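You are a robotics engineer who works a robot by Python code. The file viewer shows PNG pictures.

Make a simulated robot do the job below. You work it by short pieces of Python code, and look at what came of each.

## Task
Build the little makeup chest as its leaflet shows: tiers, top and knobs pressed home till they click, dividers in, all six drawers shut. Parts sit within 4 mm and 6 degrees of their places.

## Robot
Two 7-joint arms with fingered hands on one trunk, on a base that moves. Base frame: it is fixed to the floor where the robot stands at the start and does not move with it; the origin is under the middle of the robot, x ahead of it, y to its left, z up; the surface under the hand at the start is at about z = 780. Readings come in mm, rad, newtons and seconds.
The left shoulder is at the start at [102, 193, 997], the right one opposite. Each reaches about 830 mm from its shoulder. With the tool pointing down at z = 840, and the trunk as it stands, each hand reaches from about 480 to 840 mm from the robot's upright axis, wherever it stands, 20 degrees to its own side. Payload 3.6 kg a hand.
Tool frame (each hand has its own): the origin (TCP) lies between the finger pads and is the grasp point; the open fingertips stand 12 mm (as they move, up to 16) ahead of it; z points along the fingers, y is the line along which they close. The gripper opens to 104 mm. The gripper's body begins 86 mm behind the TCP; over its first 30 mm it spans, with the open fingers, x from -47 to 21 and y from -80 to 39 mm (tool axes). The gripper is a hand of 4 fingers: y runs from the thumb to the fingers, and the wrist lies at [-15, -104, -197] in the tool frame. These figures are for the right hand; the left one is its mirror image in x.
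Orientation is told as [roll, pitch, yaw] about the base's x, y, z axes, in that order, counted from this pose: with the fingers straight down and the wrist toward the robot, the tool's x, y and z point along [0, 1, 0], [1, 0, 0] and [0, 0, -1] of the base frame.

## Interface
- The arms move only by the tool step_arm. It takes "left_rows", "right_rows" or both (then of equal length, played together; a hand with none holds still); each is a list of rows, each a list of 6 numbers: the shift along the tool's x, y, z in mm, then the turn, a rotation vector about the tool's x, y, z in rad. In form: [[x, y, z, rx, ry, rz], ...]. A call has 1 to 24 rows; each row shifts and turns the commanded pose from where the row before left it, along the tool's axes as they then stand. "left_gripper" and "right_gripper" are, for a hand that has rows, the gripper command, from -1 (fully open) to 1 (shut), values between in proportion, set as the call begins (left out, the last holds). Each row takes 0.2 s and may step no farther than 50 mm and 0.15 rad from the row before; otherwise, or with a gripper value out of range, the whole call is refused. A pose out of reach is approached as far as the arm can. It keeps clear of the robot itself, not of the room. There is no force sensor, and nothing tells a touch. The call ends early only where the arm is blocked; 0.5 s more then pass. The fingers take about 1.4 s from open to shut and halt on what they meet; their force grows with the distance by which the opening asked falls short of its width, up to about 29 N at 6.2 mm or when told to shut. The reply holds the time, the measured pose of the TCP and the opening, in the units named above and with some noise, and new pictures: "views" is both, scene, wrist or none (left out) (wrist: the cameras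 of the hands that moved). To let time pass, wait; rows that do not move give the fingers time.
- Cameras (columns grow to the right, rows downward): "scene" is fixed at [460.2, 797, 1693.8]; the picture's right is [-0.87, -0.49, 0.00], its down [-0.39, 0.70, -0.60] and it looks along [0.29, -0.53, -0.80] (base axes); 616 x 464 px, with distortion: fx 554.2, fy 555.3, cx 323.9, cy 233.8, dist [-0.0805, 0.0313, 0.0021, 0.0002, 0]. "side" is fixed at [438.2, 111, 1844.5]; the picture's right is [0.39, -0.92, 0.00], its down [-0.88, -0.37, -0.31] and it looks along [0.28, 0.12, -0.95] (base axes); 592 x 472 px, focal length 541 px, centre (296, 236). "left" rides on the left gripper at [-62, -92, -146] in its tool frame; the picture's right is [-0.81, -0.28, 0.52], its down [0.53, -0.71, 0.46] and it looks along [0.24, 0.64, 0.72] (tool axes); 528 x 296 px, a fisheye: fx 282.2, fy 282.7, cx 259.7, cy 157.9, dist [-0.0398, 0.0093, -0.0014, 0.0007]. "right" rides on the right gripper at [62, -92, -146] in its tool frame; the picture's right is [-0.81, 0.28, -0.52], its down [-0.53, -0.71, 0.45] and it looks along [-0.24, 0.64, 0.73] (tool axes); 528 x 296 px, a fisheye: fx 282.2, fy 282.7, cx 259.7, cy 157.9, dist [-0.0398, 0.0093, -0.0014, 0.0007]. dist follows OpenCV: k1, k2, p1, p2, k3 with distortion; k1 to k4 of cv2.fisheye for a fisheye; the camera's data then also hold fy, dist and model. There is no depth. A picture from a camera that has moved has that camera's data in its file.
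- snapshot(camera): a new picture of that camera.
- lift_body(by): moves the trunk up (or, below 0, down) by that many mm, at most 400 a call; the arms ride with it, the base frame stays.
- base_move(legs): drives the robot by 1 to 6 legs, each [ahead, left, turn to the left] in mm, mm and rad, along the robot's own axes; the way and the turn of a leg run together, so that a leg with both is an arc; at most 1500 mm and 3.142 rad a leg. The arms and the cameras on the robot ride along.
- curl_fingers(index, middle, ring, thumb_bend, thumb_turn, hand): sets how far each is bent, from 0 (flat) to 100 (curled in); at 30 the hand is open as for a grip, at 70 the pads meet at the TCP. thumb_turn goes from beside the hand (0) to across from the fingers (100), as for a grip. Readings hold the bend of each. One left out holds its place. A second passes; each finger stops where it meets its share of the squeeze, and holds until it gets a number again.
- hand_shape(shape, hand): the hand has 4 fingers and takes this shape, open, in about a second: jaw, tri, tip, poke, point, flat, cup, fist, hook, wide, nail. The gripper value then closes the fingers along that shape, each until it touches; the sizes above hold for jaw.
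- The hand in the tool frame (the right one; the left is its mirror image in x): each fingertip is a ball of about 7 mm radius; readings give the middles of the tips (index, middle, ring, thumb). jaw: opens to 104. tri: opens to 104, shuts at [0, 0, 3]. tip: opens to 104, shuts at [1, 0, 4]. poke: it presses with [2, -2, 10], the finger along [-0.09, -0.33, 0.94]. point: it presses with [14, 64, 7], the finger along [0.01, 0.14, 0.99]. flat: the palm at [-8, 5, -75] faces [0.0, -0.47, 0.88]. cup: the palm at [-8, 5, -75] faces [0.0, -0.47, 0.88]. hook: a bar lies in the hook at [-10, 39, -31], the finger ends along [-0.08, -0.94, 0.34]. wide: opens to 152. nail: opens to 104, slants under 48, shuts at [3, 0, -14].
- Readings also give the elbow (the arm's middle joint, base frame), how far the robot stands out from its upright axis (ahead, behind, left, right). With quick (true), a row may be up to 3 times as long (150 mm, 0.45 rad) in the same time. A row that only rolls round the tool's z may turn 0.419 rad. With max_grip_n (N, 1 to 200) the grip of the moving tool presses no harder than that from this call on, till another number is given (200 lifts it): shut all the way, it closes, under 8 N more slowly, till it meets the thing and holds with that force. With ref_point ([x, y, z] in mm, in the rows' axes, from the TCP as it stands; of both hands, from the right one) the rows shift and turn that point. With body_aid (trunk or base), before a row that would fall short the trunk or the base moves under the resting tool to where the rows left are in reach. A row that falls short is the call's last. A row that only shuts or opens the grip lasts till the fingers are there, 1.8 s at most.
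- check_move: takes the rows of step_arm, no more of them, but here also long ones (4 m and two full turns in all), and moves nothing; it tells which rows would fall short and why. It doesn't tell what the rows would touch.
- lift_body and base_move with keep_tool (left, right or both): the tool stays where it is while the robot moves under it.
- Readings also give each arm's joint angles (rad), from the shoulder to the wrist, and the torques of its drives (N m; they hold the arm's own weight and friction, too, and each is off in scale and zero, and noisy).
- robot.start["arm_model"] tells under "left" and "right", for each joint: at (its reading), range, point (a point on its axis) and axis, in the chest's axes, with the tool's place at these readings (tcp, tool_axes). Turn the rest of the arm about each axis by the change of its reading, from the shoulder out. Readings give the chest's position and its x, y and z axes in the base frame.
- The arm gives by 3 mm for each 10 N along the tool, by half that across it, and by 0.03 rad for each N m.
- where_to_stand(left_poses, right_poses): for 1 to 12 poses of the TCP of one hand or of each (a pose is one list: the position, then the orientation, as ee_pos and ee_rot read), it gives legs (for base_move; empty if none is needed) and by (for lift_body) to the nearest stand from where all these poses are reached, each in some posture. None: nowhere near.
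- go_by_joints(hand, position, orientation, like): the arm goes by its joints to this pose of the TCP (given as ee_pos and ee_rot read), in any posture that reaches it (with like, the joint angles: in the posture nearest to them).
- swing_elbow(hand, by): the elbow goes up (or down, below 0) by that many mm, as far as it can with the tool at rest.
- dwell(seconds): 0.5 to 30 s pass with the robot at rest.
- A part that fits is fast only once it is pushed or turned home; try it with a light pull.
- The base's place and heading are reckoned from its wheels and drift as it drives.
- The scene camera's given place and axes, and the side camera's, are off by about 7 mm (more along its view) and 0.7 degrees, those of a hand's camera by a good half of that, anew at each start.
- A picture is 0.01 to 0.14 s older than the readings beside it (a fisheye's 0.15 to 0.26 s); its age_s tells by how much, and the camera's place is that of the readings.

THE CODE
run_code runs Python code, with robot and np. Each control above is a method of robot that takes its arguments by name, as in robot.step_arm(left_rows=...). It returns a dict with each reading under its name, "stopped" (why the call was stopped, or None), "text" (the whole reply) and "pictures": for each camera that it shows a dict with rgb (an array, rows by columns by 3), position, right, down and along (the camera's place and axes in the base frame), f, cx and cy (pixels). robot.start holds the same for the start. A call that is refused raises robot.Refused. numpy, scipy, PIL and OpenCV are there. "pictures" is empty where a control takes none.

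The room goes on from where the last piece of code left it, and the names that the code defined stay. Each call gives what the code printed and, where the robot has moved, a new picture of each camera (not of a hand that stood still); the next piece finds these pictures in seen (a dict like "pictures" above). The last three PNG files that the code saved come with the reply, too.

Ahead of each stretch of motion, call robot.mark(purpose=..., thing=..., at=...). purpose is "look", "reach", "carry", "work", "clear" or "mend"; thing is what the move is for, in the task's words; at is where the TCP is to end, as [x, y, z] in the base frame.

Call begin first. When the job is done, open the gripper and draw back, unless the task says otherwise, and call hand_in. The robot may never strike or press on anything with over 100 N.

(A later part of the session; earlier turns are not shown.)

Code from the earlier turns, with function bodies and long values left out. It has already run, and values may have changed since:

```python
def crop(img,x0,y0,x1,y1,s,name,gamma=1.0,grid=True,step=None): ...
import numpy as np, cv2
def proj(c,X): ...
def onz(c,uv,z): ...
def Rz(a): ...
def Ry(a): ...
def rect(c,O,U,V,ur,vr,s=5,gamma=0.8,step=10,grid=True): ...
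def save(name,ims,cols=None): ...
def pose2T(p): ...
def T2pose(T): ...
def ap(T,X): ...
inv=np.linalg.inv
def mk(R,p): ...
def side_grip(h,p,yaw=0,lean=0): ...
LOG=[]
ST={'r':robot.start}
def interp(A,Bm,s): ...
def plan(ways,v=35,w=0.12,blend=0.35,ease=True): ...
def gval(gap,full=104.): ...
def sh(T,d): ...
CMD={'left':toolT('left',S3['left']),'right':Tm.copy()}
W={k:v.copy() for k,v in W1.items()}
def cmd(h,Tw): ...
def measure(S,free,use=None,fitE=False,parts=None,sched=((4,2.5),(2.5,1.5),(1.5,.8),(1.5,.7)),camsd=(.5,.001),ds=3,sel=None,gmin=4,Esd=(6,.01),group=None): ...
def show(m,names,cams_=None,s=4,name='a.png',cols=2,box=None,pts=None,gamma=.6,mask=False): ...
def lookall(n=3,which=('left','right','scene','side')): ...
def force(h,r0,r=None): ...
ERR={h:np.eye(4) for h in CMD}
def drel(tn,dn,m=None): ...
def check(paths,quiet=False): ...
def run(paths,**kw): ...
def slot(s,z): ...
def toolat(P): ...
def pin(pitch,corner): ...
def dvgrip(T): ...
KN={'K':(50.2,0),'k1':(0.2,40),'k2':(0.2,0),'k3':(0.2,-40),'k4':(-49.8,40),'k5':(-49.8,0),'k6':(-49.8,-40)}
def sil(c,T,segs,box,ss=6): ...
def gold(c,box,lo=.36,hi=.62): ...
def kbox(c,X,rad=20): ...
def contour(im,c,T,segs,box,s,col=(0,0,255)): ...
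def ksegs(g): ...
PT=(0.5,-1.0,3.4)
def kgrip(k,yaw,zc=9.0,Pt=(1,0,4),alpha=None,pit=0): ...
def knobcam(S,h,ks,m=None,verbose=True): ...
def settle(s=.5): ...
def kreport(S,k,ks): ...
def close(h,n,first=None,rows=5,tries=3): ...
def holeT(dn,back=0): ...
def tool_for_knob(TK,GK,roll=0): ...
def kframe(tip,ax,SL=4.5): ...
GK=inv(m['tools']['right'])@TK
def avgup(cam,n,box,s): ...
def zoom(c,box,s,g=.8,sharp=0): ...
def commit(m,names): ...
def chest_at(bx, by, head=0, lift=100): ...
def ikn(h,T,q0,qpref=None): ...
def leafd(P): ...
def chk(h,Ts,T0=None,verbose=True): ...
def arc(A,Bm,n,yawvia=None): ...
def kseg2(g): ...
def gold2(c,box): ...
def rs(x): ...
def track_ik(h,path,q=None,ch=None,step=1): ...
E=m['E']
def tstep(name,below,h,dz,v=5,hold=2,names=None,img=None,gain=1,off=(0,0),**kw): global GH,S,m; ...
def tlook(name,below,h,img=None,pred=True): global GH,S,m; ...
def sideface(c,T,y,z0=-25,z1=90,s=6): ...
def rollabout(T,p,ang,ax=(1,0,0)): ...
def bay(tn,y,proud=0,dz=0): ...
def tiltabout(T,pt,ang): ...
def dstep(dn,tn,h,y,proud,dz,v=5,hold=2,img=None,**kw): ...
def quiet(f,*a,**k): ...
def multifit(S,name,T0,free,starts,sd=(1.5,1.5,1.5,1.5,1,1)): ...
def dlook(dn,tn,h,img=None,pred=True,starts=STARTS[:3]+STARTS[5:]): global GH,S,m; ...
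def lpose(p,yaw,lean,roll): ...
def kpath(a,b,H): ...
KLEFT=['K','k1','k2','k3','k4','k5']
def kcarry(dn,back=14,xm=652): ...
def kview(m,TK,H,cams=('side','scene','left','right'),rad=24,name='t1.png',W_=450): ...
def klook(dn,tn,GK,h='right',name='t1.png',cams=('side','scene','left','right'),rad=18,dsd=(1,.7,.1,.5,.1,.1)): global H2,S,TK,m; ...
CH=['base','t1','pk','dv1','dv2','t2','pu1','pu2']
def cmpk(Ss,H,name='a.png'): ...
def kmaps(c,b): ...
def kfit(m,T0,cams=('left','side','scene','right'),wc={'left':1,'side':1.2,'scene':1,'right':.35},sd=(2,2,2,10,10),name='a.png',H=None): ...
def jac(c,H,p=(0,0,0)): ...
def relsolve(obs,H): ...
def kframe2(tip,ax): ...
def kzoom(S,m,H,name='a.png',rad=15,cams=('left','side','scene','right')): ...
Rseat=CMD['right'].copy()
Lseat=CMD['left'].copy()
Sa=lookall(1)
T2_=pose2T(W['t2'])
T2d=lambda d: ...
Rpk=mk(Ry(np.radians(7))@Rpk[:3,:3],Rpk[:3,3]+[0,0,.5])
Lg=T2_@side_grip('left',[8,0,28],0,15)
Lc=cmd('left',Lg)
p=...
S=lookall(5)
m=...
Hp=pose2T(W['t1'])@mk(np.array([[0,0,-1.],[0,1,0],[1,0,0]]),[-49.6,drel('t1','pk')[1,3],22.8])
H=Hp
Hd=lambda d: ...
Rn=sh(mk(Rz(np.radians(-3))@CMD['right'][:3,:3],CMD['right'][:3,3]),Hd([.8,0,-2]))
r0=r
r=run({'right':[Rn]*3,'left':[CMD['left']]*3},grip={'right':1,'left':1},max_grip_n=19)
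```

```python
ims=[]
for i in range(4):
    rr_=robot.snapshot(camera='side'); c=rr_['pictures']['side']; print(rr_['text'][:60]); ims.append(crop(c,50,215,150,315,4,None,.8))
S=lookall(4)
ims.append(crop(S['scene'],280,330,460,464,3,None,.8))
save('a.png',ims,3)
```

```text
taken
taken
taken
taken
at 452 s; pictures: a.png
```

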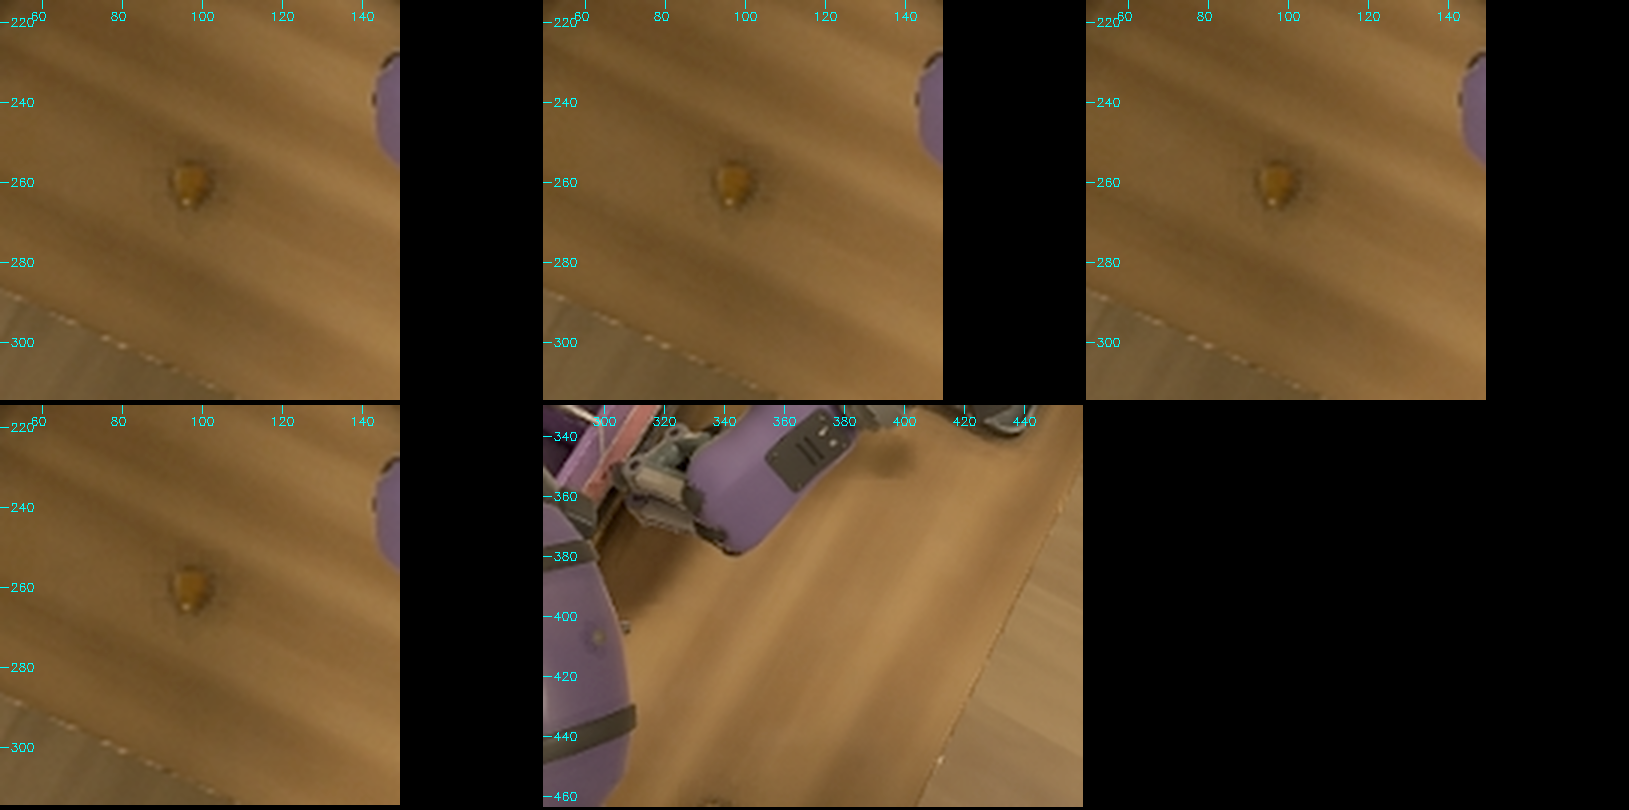

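```python
S=lookall(10); m=measure(S,{'pu2':[1,1,.1,.5,.1,.1],'pu1':[1,1,.1,.5,.1,.1],'pk':[2,1,.1,.5,.1,.1],'t2':[.5,.5,.05,.3,.01,.01]},camsd=(1.5,.002),group={'t2':['base','t1']}); drel('t2','pu2',m); drel('t2','pu1',m); drel('t1','pk',m); commit(m,CH)
C=m['cams']; X=onz(C['side'],(97,260.5),790.5); print(X)
for k in C: print(k,proj(C[k],X))
save('t1.png',[rect(C['side'],[X[0],X[1],790.5],[0,-1,0],[1,0,0],(-25,25),(-25,25),s=16,gamma=.7,step=5),zoom(S['side'],(85,248,110,273),32,.7,.8),crop(S['left'],300,80,528,296,4,None,.7)],2)
```

```text
n 6373 med 0.216
pu2 [693.11 501.17 846.78   2.76  -0.03  -0.06] d [ 2.43  1.35  0.01 -0.48  0.01 -0.01] sd [0.24 0.29 0.1  0.4  0.1  0.1 ]
pu1 [694.99 419.71 846.7    1.2   -0.07   0.  ] d [ 0.44  2.42  0.01 -1.29 -0.03  0.  ] sd [0.16 0.3  0.1  0.23 0.1  0.1 ]
pk [692.75 459.14 803.6    0.62   0.58  -0.08] d [ 0.76  1.65  0.01 -1.09  0.04  0.03] sd [0.19 0.55 0.09 0.15 0.1  0.09]
t2 [743.93 462.96 842.76   1.11   0.     0.  ] d [ 1.3   2.05 -0.02 -1.34 -0.    0.  ] sd [0.14 0.14 0.05 0.06 0.01 0.01]
cams {'left': [-0.37, 1.05, -0.88, 0.01, 0.11, -0.08], 'right': [0.34, -1.63, 1.57, 0.1, -0.02, -0.05], 'scene': [0.23, -0.13, 0.09, 0.0, 0.0, -0.03], 'side': [0.07, 0.02, 0.08, -0.0, 0.0, -0.03]} E [0. 0. 0.]
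rel [-50.07  39.18   4.01   1.65  -0.03  -0.07] back bottom [46.49 41.97  4.06] back top [46.48 42.01 37.06]
rel [-49.77 -42.29   3.95   0.09  -0.08  -0.  ] back bottom [ 46.83 -42.13   4.08] back top [ 46.79 -42.13  37.08]
rel [-50.84  -2.91   4.26  -0.42   0.58  -0.09] back bottom [45.75 -3.61  3.28] back top [46.08 -3.56 36.28]
[552.81 586.7  790.5 ]
left [593.22 205.29]
right [257.13 -28.07]
scene [338.54 467.27]
side [ 97.  260.5]
at 473 s; pictures: t1.png
```

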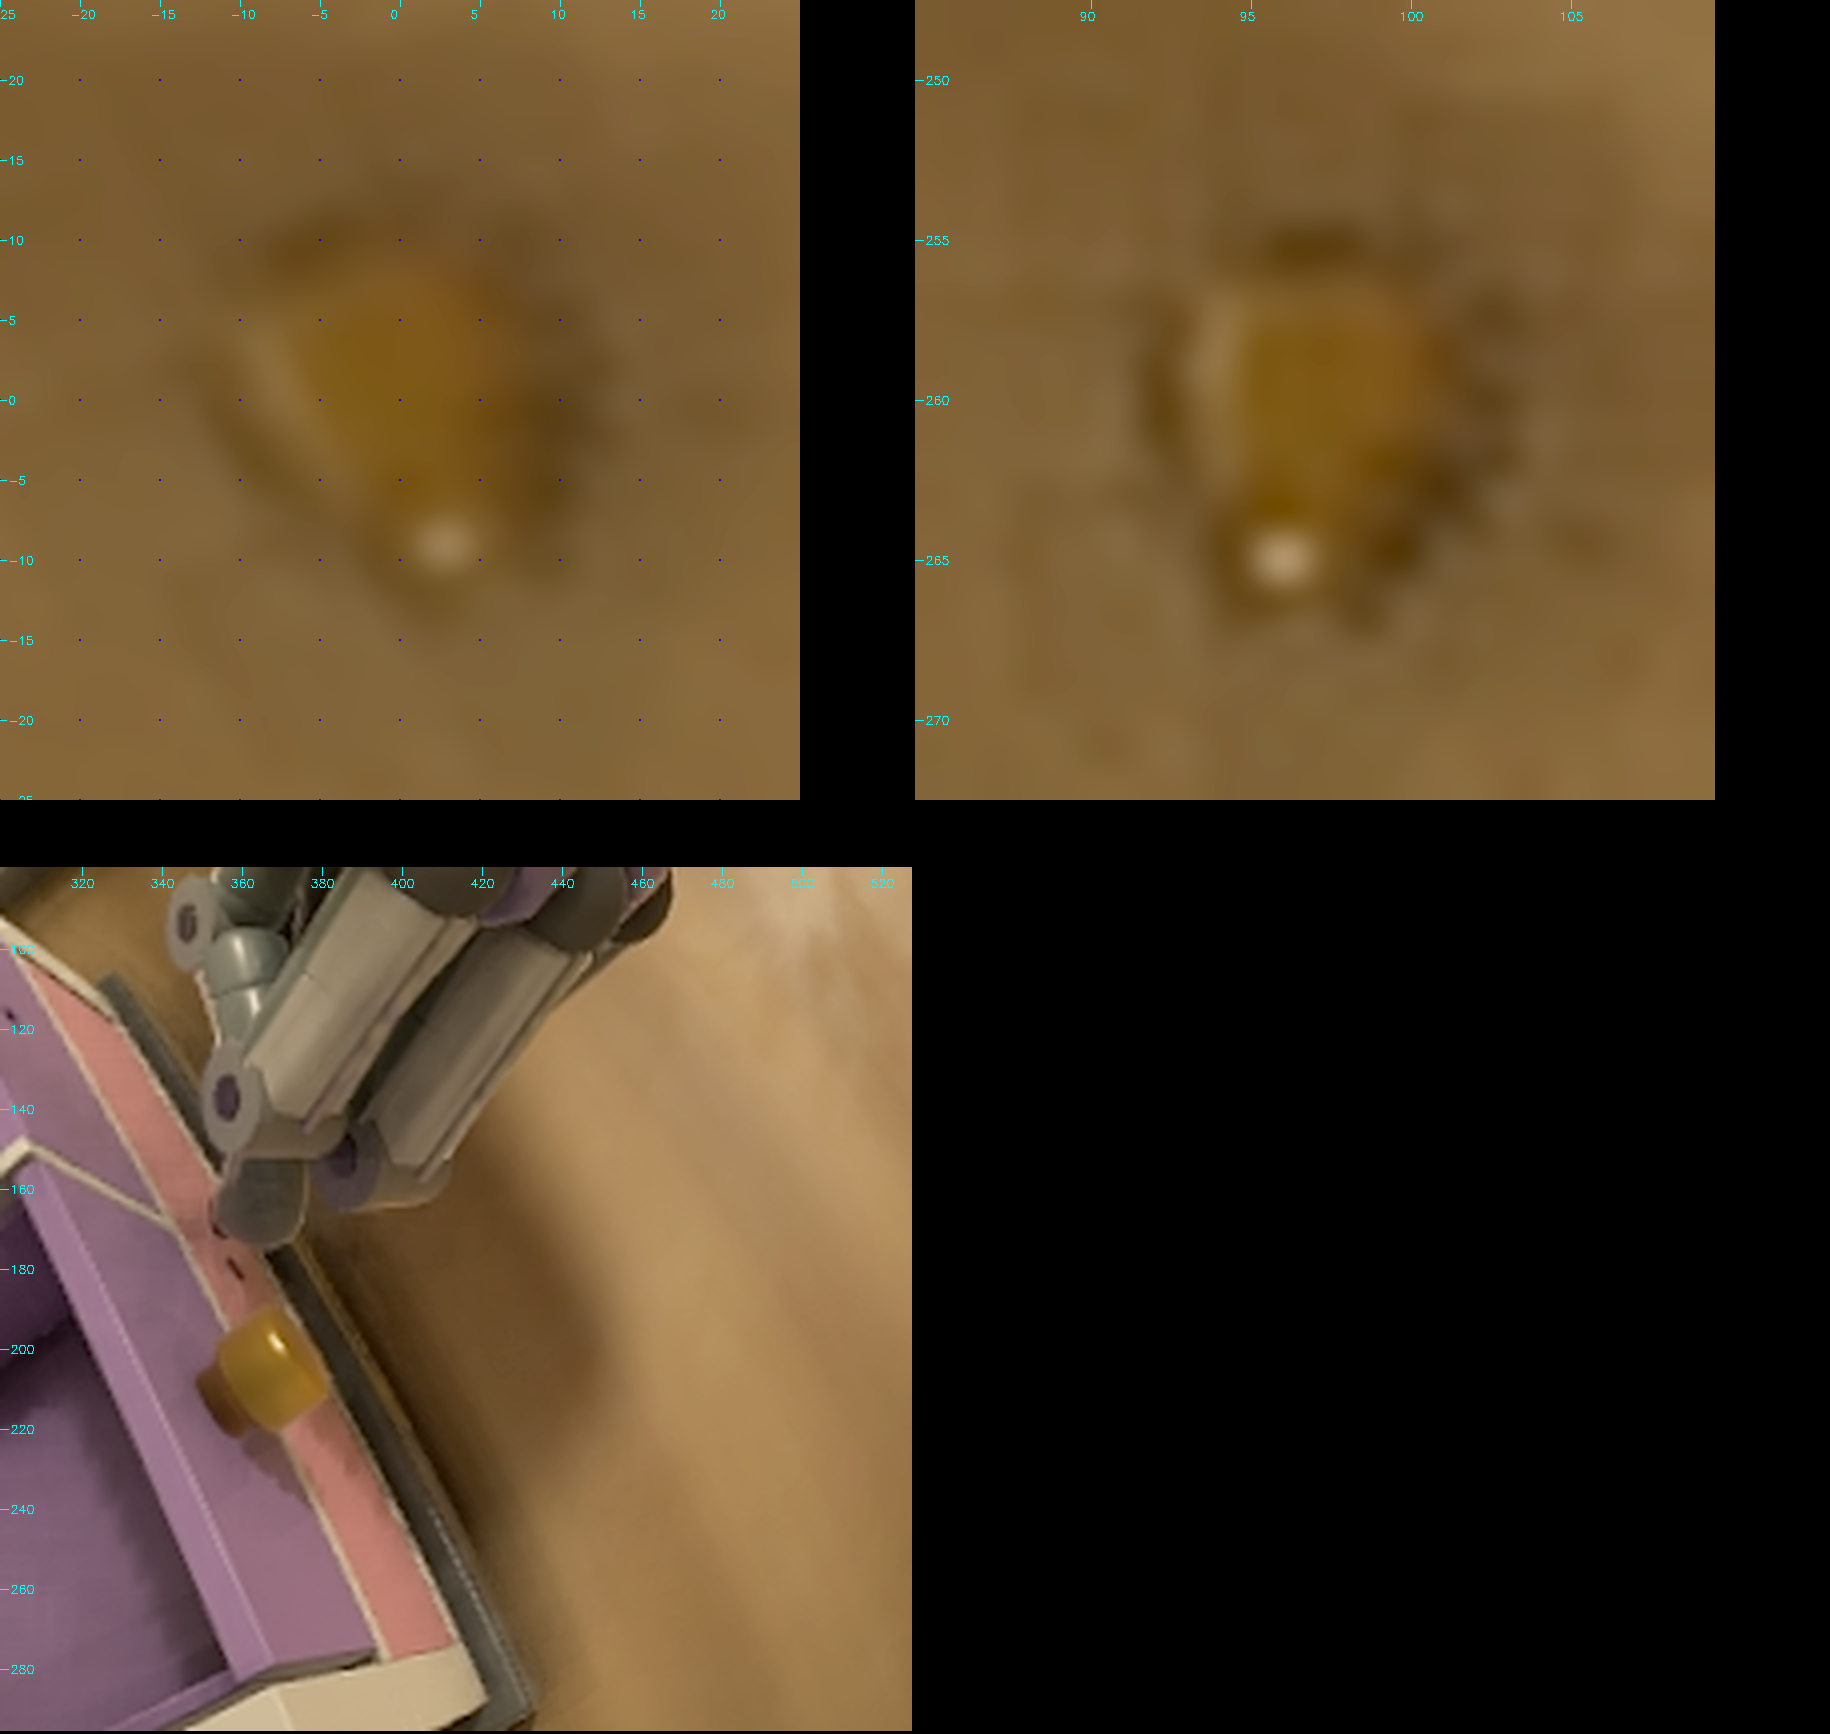

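```python
XK=X.copy()
r=run({'right':[sh(CMD['right'],[-4,0,1]),sh(CMD['right'],[-12,0,4]),sh(CMD['right'],[-22,-3,10])],'left':[CMD['left']]*3},grip={'right':gval(28),'left':gval(30)},max_grip_n=200)
KCUR='k4'; Tk=kgrip(KCUR,0,11.3,PT,pit=2); ERR['right']=mk(np.eye(3),[0,0,1.5])
robot.mark(purpose='reach',thing='small knob for the pink drawer',at=list((inv(E)@Tk)[:3,3]))
a=sh(CMD['right'],[-8,-50,45]); b=cmd('right',sh(Tk,[0,0,28]))
c1=interp(a,b,.3); c1[:3,3]=[655,300,885]; c2=interp(a,b,.85); c2[:3,3]=[b[0,3],b[1,3]+45,880]
p=plan({'right':[a,c1,c2,b]},v=[25,46,46,25],w=.14,blend=.5)
for T in p['right']: print(T[:3,3].round(),end=' ')
print(track_ik('right',p['right'])[-1]); check(p)
```

```text
t476.0 right pos [659.6 457.  835.2] err [0.86 0.39 0.58] [-0.36  0.4   0.02] gap 24.5 q [1.96, 0.67, -1.86, 2.17, 0.06, -0.69, 0.23] elb [492.0, 56.1, 1036.7]
t476.0 left pos [753.2 464.4 871.4] err [ 2.39 -1.24 -1.15] [ 0.2  -0.04  0.09] gap 28.5 q [1.67, 0.49, -0.91, 1.49, 1.37, -1.29, -0.83] elb [497.8, 742.9, 982.7]
[657. 447. 843.] [654. 429. 860.] [652. 410. 872.] [652. 390. 879.] [652. 368. 882.] [653. 345. 883.] [654. 322. 884.] [656. 298. 884.] [658. 272. 884.] [660. 244. 884.] [662. 216. 883.] [665. 187. 883.] [667. 159. 882.] [670. 130. 882.] [672. 102. 881.] [675.  74. 880.] [676.  49. 873.] [677.  29. 860.] [677.  12. 843.] [677.   4. 835.] ([2.3, 1.44, -2.07, 1.42, 2.42, -0.7, -0.3], np.float64(0.0), [308.0, -79.0, 1091.0], 93)
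20 rows: every row is in reach
at 476 s; pictures: scene, right, left, side
```

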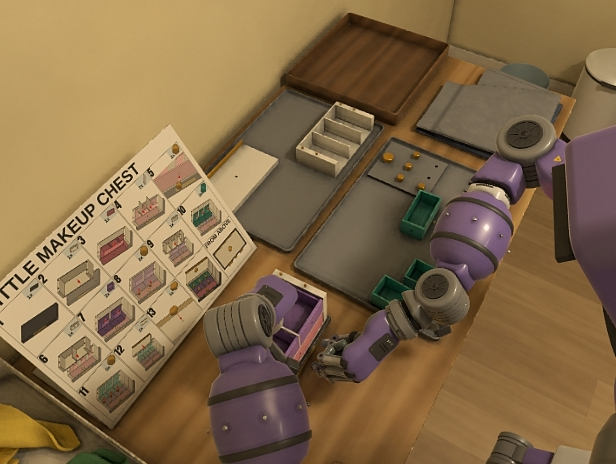

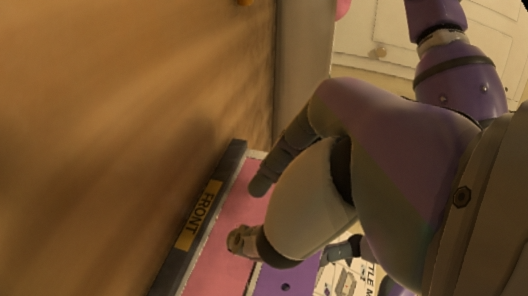

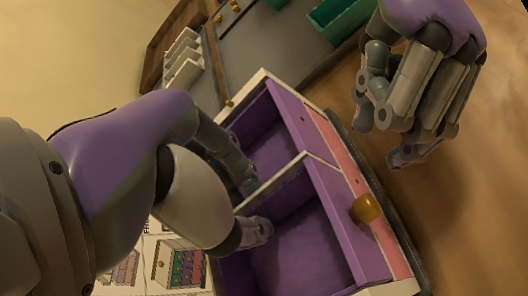

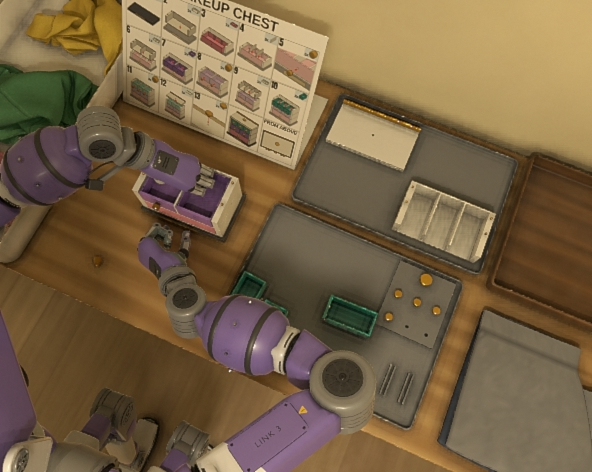

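```python
import inspect
names=['tool','side_grip','lpose','cmd','seterr2','plan','check','chk','run','carry','nudge','lnudge','grip','close','gval','settle','drive','upd','status','force','lookall','kgrip','knobcam','kreport','holeT','tool_for_knob','kframe','kframe2','kcarry','klook','kview','kzoom','kpress']
r=run(p,hold=2)
S=lookall(6); Tt=kreport(S,KCUR,KLEFT)
print(T2pose(Tk), T2pose(Tt))
c=S['right']; print(c.keys())
m=measure(S,{},camsd=(1,.0015),use=['right'])
b=kbox(m['cams']['right'],ap(pose2T(W['hold']),[*KN[KCUR],8]),45)
save('t1.png',[zoom(S['right'],b,5)],1)
```

```text
t480.5 right pos [678.3   4.5 837.3] err [1.46 0.23 1.89] [-0.34  0.29  0.22] gap 26.4 q [2.17, 1.44, -1.92, 1.42, 2.37, -0.72, -0.27] elb [303.5, -82.5, 1089.0]
n 1847 med 0.186
cams {'right': [-0.28, -0.47, 0.97, -0.04, -0.12, 0.12]} E [0. 0. 0.]
knobcam [ 0.08 -0.27 -0.09 -0.11  0.   -0.09]
  pinch [ 0.98 -0.12 43.44] ee [ 1.48 -0.61 42.44] fk [ 0.08 -0.65 42.42] cam [ 0.26 -1.   43.7 ]
  tips [[23.219803710520353, -0.2223820986925249, 41.6245273709896], [-20.702269604847906, -0.8575951520980127, 44.3185912262459]]
[ 673.74    1.32  806.15   88.7   -32.98 -177.62] [ 674.75    1.22  838.29   88.57  -32.74 -177.  ]
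dict_keys(['position', 'right', 'down', 'along', 'f', 'cx', 'cy', 'fy', 'dist', 'model', 'age_s', 'rgb', 'frgb'])
n 1847 med 0.186
cams {'right': [-0.28, -0.47, 0.97, -0.04, -0.12, 0.12]} E [0. 0. 0.]
at 481 s; pictures: scene, right, side, t1.png
```

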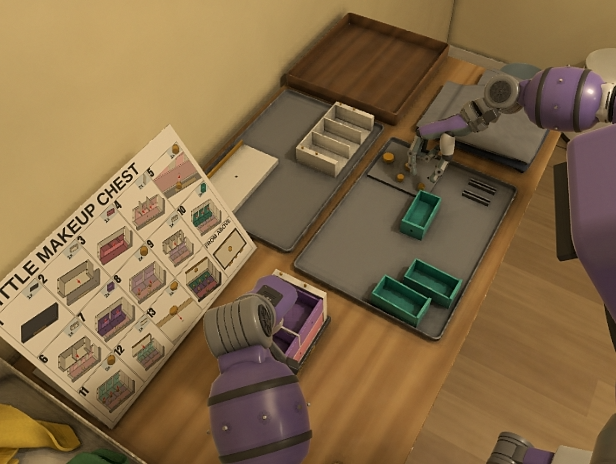

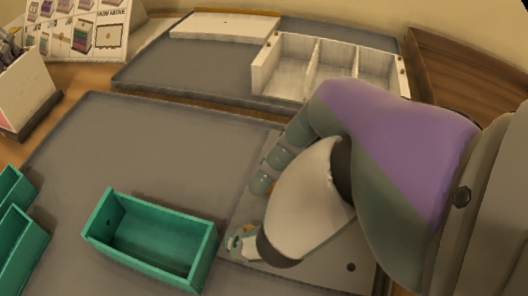

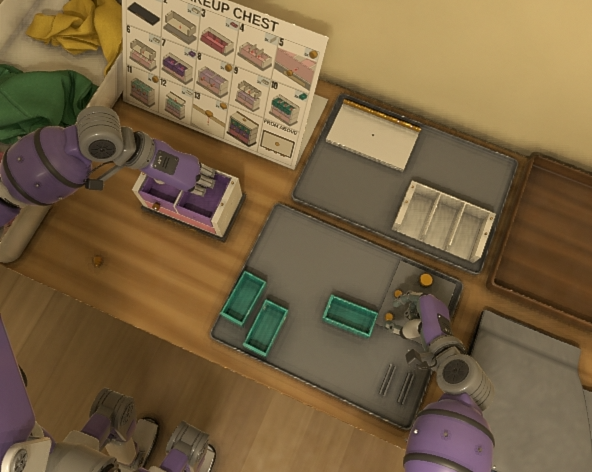

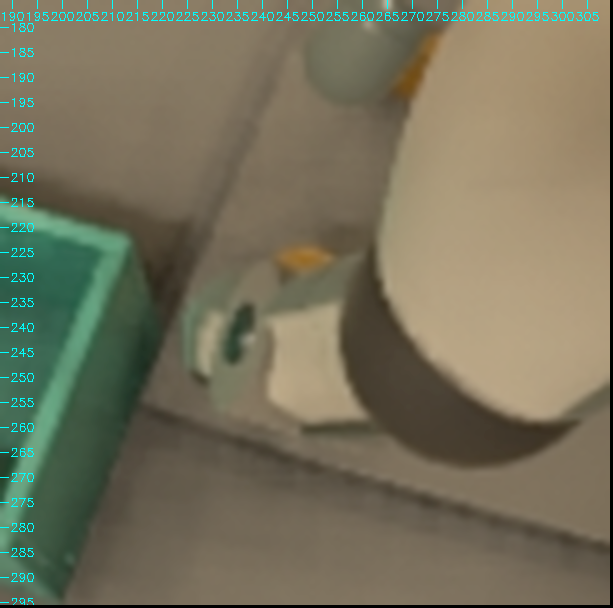

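```python
ERR['right']=inv(E@CMD['right'])@Tt
Tk=sh(kgrip('k4',0,11.3,PT,pit=2),[0,.3,0])
r=run(plan({'right':[cmd('right',sh(Tk,[0,0,8])),cmd('right',Tk)]},v=[16,5]),hold=2)
S=lookall(6); Tt=kreport(S,KCUR,KLEFT)
print(force('right',LOG[-3] if 'right_joint torques' in LOG[-3] else r))
```

```text
t482.0 right pos [675.4   5.2 805.4] err [-0.45  0.52  2.14] [-0.34  0.47 -0.11] gap 26.4 q [2.07, 1.42, -1.92, 1.39, 2.48, -0.65, -0.39] elb [313.0, -77.2, 1077.6]
n 1553 med 0.184
cams {'right': [0.83, 0.26, -0.4, -0.05, -0.02, -0.0]} E [-0. -0.  0.]
knobcam [ 0.01 -0.24 -0.03 -0.11 -0.   -0.07]
  pinch [-0.84  0.71 10.24] ee [-1.38  0.12 10.54] fk [-1.55  0.52  9.69] cam [-0.56  1.6  10.06]
  tips [[21.413059872939346, 0.4148867793361861, 8.604860502818804], [-22.532769610456022, 0.15183312258102344, 10.951107248156264]]
[-2.36 -2.2   3.88]
at 482 s; pictures: scene, right, side
```

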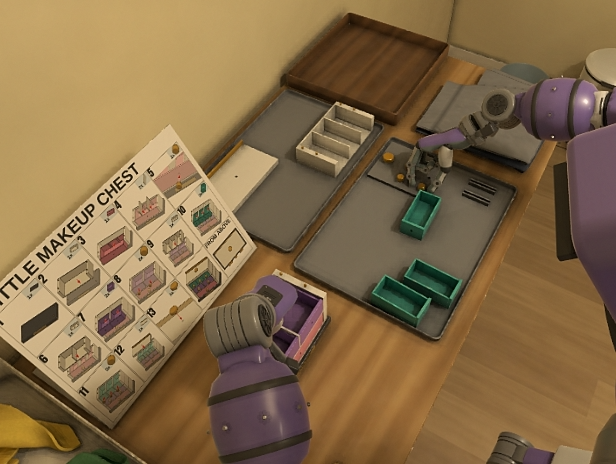

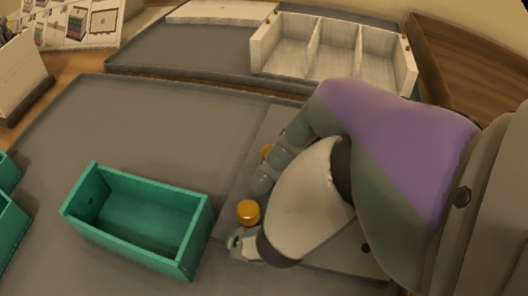

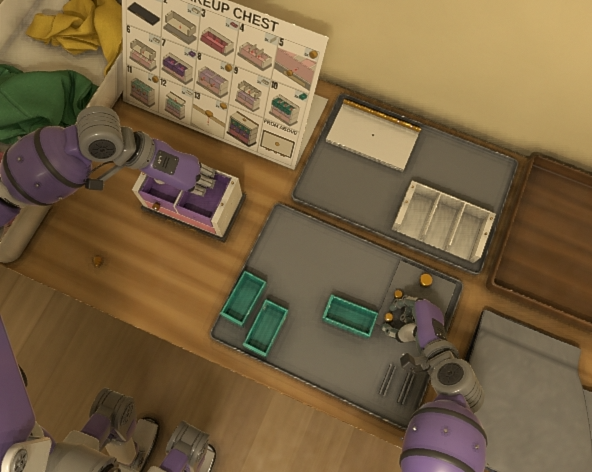

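```python
r=close('right',15,first=[.7,-.3,.7],rows=6)
S=lookall(6); Tt=kreport(S,KCUR,KLEFT)
GKn=inv(Tt)@mk(np.eye(3),ap(pose2T(W['hold']),[*KN[KCUR],0])); print(GKn[:3,2:],GK[:3,2:])
```

```text
gap 8.9 [[1.7, 11.4, 3.3], [-7.5, -3.8, -54.5], [-25.0, -6.7, -61.9], [-0.2, -12.7, 2.7]]
n 1543 med 0.193
cams {'right': [-0.86, -0.33, 0.29, -0.09, -0.04, 0.08]} E [ 0.  0. -0.]
knobcam [ 0.13  0.02 -0.02 -0.03 -0.08  0.05]
  pinch [ 0.28  0.23 10.02] ee [-1.09 -1.78  8.74] fk [0.02 0.17 9.85] cam [ 0.42 -0.77 10.15]
  tips [[12.703554672258903, 1.1198566714540634, 10.295065956410777], [-11.40923992283054, -0.6758298730104009, 10.653739413826612]]
[[ 0.54 -5.14]
 [-0.04 -0.91]
 [-0.84 11.68]] [[ 0.58 -5.13]
 [ 0.08 -0.29]
 [-0.81 11.98]]
at 484 s; pictures: scene, right, side
```

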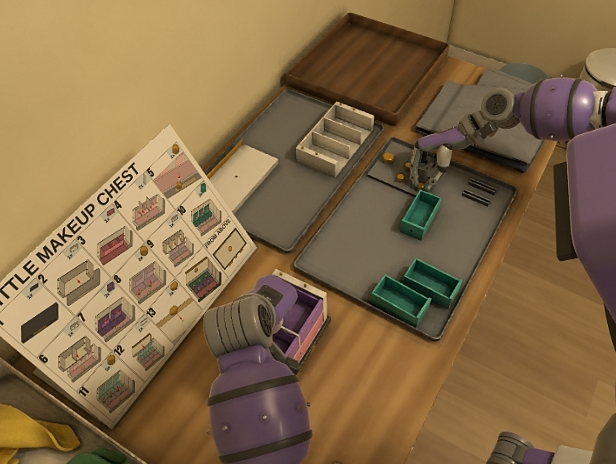

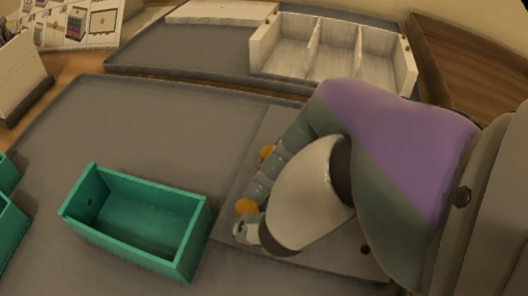

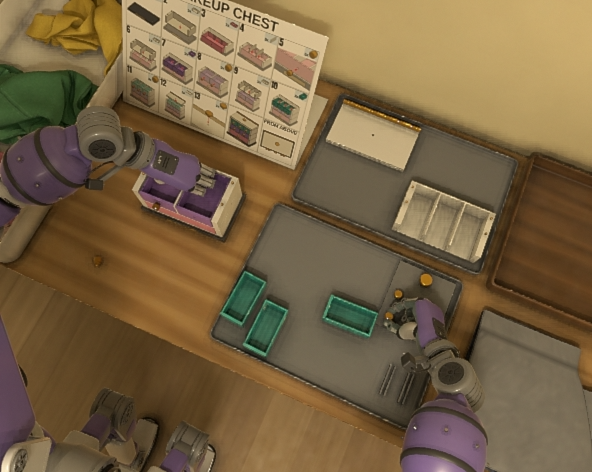

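```python
Hp=holeT('pk'); Hp[2,3]=799.4+22.8
robot.mark(purpose='carry',thing='small knob for the pink drawer',at=tool_for_knob(Hp,GK)[:3,3].round().tolist())
C=CMD['right']
r=run(plan({'right':[sh(C,[0,0,9]),sh(C,[0,0,42])]},v=[5,20]),hold=2,max_grip_n=11)
KLEFT.remove('k4')
S=lookall(6); print(r['right_fingertips'])
m=measure(S,{},camsd=(1,.0015),use=['right','side','scene']); TK=m['tools']['right']@GK
kview(m,TK,TK,('side','scene','right'),18,'t2.png')
```

```text
t485.2 right pos [676.7   3.4 847.7] err [ 0.15 -0.98  1.74] [-0.34  0.47 -0.11] gap 8.1 q [2.15, 1.46, -1.87, 1.44, 2.34, -0.74, -0.23] elb [303.0, -81.8, 1084.1]
[[1.2, 12.9, 3.9], [-7.4, -3.3, -57.9], [-24.8, -5.0, -64.0], [0.2, -11.9, 2.8]]
n 7611 med 0.172
cams {'right': [-0.52, 0.38, 0.86, -0.13, 0.0, -0.02], 'side': [0.06, 0.0, 0.1, -0.0, -0.0, -0.03], 'scene': [0.18, -0.05, 0.04, 0.0, -0.0, -0.02]} E [0. 0. 0.]
at 485 s; pictures: scene, right, side, t2.png
```

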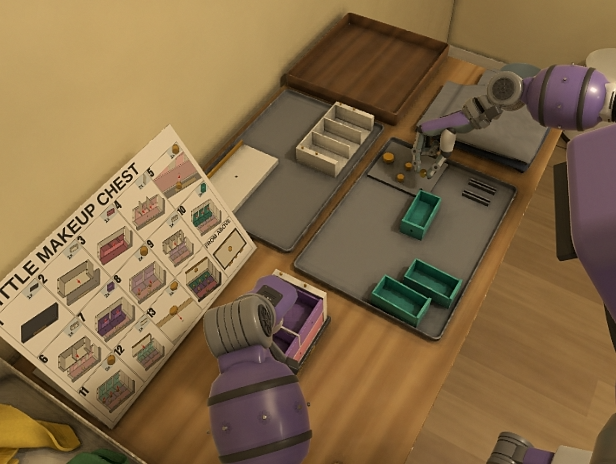

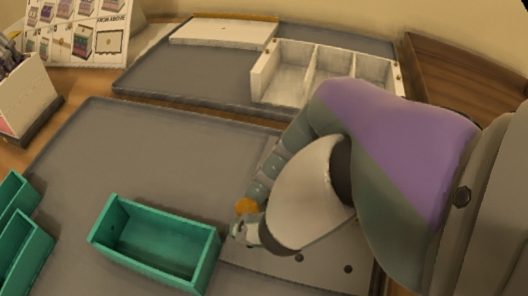

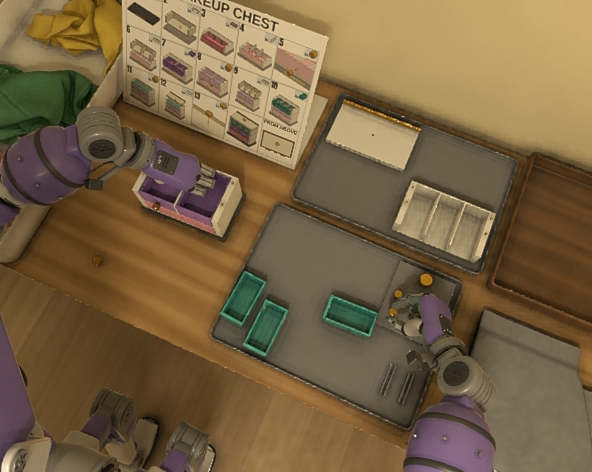

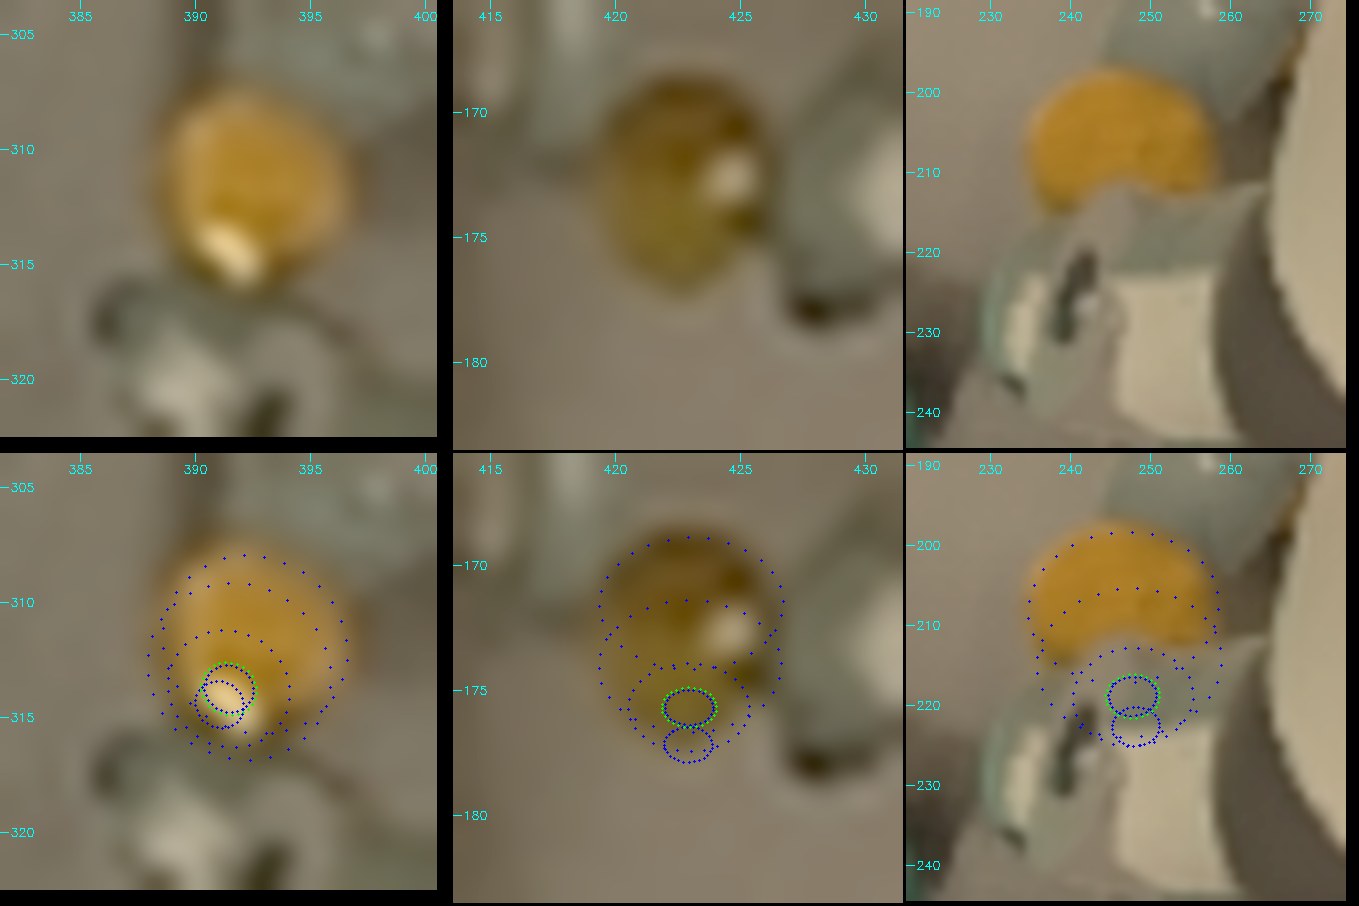

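```python
print(CH)
for l in LOG[-60:]:
    if 'right_fingertips' in l and l.get('right_finger_gap',99)<14: print(l['time'] if 'time' in l else '',l['right_finger_gap'],l['right_fingertips'][0],l['right_fingertips'][3])
S=lookall(8)
for it in range(2):
    m=measure(S,{'t2':[2,2,.05,1,.01,.01],'pu1':[2,2,.05,1,.05,.05],'pu2':[2,2,.05,1,.05,.05],'pk':[1,1,.05,.5,.05,.05]},camsd=(1,.0015),group={'t2':['t1','base','dv1','dv2']})
    for k in ['t2','t1','pk','pu1','pu2']: print(k,m['W'][k])
    commit(m,CH)
for d,t in(('pk','t1'),('pu1','t2'),('pu2','t2')): drel(t,d,m)
show(m,['t2','t1','pk'],s=4,name='a.png',cols=2)
```

```text
['base', 't1', 'pk', 'dv1', 'dv2', 't2', 'pu1', 'pu2']
 8.9 [3.7, 9.8, 4.1] [-0.4, -12.9, 2.6]
 8.9 [0.8, 9.9, 4.0] [2.4, -12.8, 2.7]
 8.6 [0.8, 9.9, 4.0] [-0.4, -12.6, 4.1]
 8.6 [0.8, 9.9, 4.0] [-0.4, -12.6, 4.1]
 8.8 [0.8, 9.9, 4.0] [1.3, -13.7, 2.6]
 9.1 [0.8, 9.9, 4.0] [1.7, -12.6, 2.8]
 9.6 [0.2, 11.2, 4.3] [0.5, -12.7, 0.9]
 9.0 [1.1, 9.7, 4.3] [0.2, -12.3, 3.4]
 7.3 [10.9, 5.9, 3.3] [-4.0, -12.6, 2.6]
 9.6 [1.1, 9.0, 4.1] [3.2, -14.6, 2.2]
 8.5 [0.9, 9.5, 4.5] [0.9, -13.8, 2.8]
 9.5 [0.9, 9.5, 4.5] [-3.5, -14.5, 2.7]
 8.7 [0.9, 9.5, 4.5] [1.2, -14.2, 3.3]
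 9.7 [0.9, 9.5, 4.5] [0.9, -14.0, 3.2]
 9.5 [0.9, 9.5, 4.5] [0.9, -14.0, 3.2]
 8.5 [2.0, 10.0, 4.0] [1.0, -12.0, 2.3]
 8.7 [2.0, 10.0, 4.0] [1.0, -12.0, 2.3]
 8.8 [2.0, 10.0, 4.0] [1.3, -11.6, 2.3]
 8.5 [2.0, 10.0, 4.0] [1.3, -12.6, 2.6]
 7.5 [1.0, 10.6, 4.1] [0.5, -12.4, 3.5]
 7.8 [0.7, 11.2, 4.9] [1.1, -12.7, 2.0]
 8.1 [1.1, 11.3, 3.5] [0.5, -12.8, 2.4]
 0.0 [3.6, -10.2, -1.0] [-5.8, 3.3, -0.9]
 8.9 [1.7, 11.4, 3.3] [-0.2, -12.7, 2.7]
 8.1 [1.2, 12.9, 3.9] [0.2, -11.9, 2.8]
n 9297 med 0.181
t2 [744.65 463.31 842.74   0.62   0.     0.01] d [ 0.72  0.35 -0.02 -0.49  0.    0.  ] sd [0.11 0.12 0.05 0.05 0.01 0.01]
pu1 [694.79 420.97 846.7    0.34  -0.09  -0.01] d [-0.2   1.26  0.   -0.86 -0.02 -0.01] sd [0.14 0.29 0.05 0.24 0.05 0.05]
pu2 [693.95 501.1  846.78   0.67  -0.03  -0.06] d [ 0.84 -0.06 -0.   -2.09 -0.01  0.  ] sd [0.16 0.2  0.05 0.2  0.05 0.05]
pk [693.61 460.12 803.6   -0.26   0.59  -0.08] d [ 0.86  0.98 -0.   -0.88  0.01  0.01] sd [0.13 0.56 0.05 0.1  0.05 0.05]
cams {'left': [0.23, 0.93, 0.28, 0.05, -0.04, -0.08], 'right': [-0.47, 0.44, 0.89, -0.12, -0.01, -0.01], 'scene': [0.1, 0.0, -0.03, 0.01, 0.0, -0.02], 'side': [0.07, -0.02, -0.01, -0.0, -0.0, -0.01]} E [0. 0. 0.]
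t2 [744.65 463.31 842.74   0.62   0.     0.01]
t1 [744.25 463.33 799.32   0.55   0.     0.01]
pk [693.61 460.12 803.6   -0.26   0.59  -0.08]
pu1 [694.79 420.97 846.7    0.34  -0.09  -0.01]
pu2 [693.95 501.1  846.78   0.67  -0.03  -0.06]
n 9392 med 0.181
t2 [744.77 463.35 842.72   0.59   0.     0.01] d [ 0.12  0.04 -0.02 -0.03  0.    0.  ] sd [0.11 0.12 0.05 0.05 0.01 0.01]
pu1 [694.79 423.29 846.71   0.87  -0.1   -0.01] d [-0.    2.32  0.    0.53 -0.01 -0.  ] sd [0.14 0.23 0.05 0.21 0.05 0.05]
pu2 [694.05 501.17 846.77   0.58  -0.04  -0.06] d [ 0.1   0.07 -0.   -0.1  -0.   -0.  ] sd [0.15 0.19 0.05 0.19 0.05 0.05]
pk [693.7  462.7  803.59  -0.36   0.6   -0.08] d [ 0.09  2.58 -0.   -0.1   0.01  0.  ] sd [0.13 0.32 0.05 0.1  0.05 0.05]
cams {'left': [0.19, 1.09, 0.32, 0.06, -0.04, -0.07], 'right': [-0.47, 0.44, 0.89, -0.12, -0.01, -0.01], 'scene': [0.13, -0.03, 0.0, 0.01, -0.0, -0.02], 'side': [0.07, -0.02, -0.02, 0.0, -0.0, -0.0]} E [ 0.  0. -0.]
t2 [744.77 463.35 842.72   0.59   0.     0.01]
t1 [744.37 463.37 799.3    0.52   0.     0.01]
pk [693.7  462.7  803.59  -0.36   0.6   -0.08]
pu1 [694.79 423.29 846.71   0.87  -0.1   -0.01]
pu2 [694.05 501.17 846.77   0.58  -0.04  -0.06]
rel [-50.68  -0.2    4.28  -0.88   0.6   -0.08] back bottom [45.9  -1.69  3.28] back top [46.25 -1.65 36.28]
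rel [-50.39 -39.54   3.99   0.28  -0.11  -0.01] back bottom [ 46.21 -39.07   4.17] back top [ 46.15 -39.06  37.17]
rel [-50.33  38.35   4.05  -0.02  -0.04  -0.07] back bottom [46.27 38.32  4.11] back top [46.25 38.36 37.11]
at 485 s; pictures: none, as the robot has not moved
```

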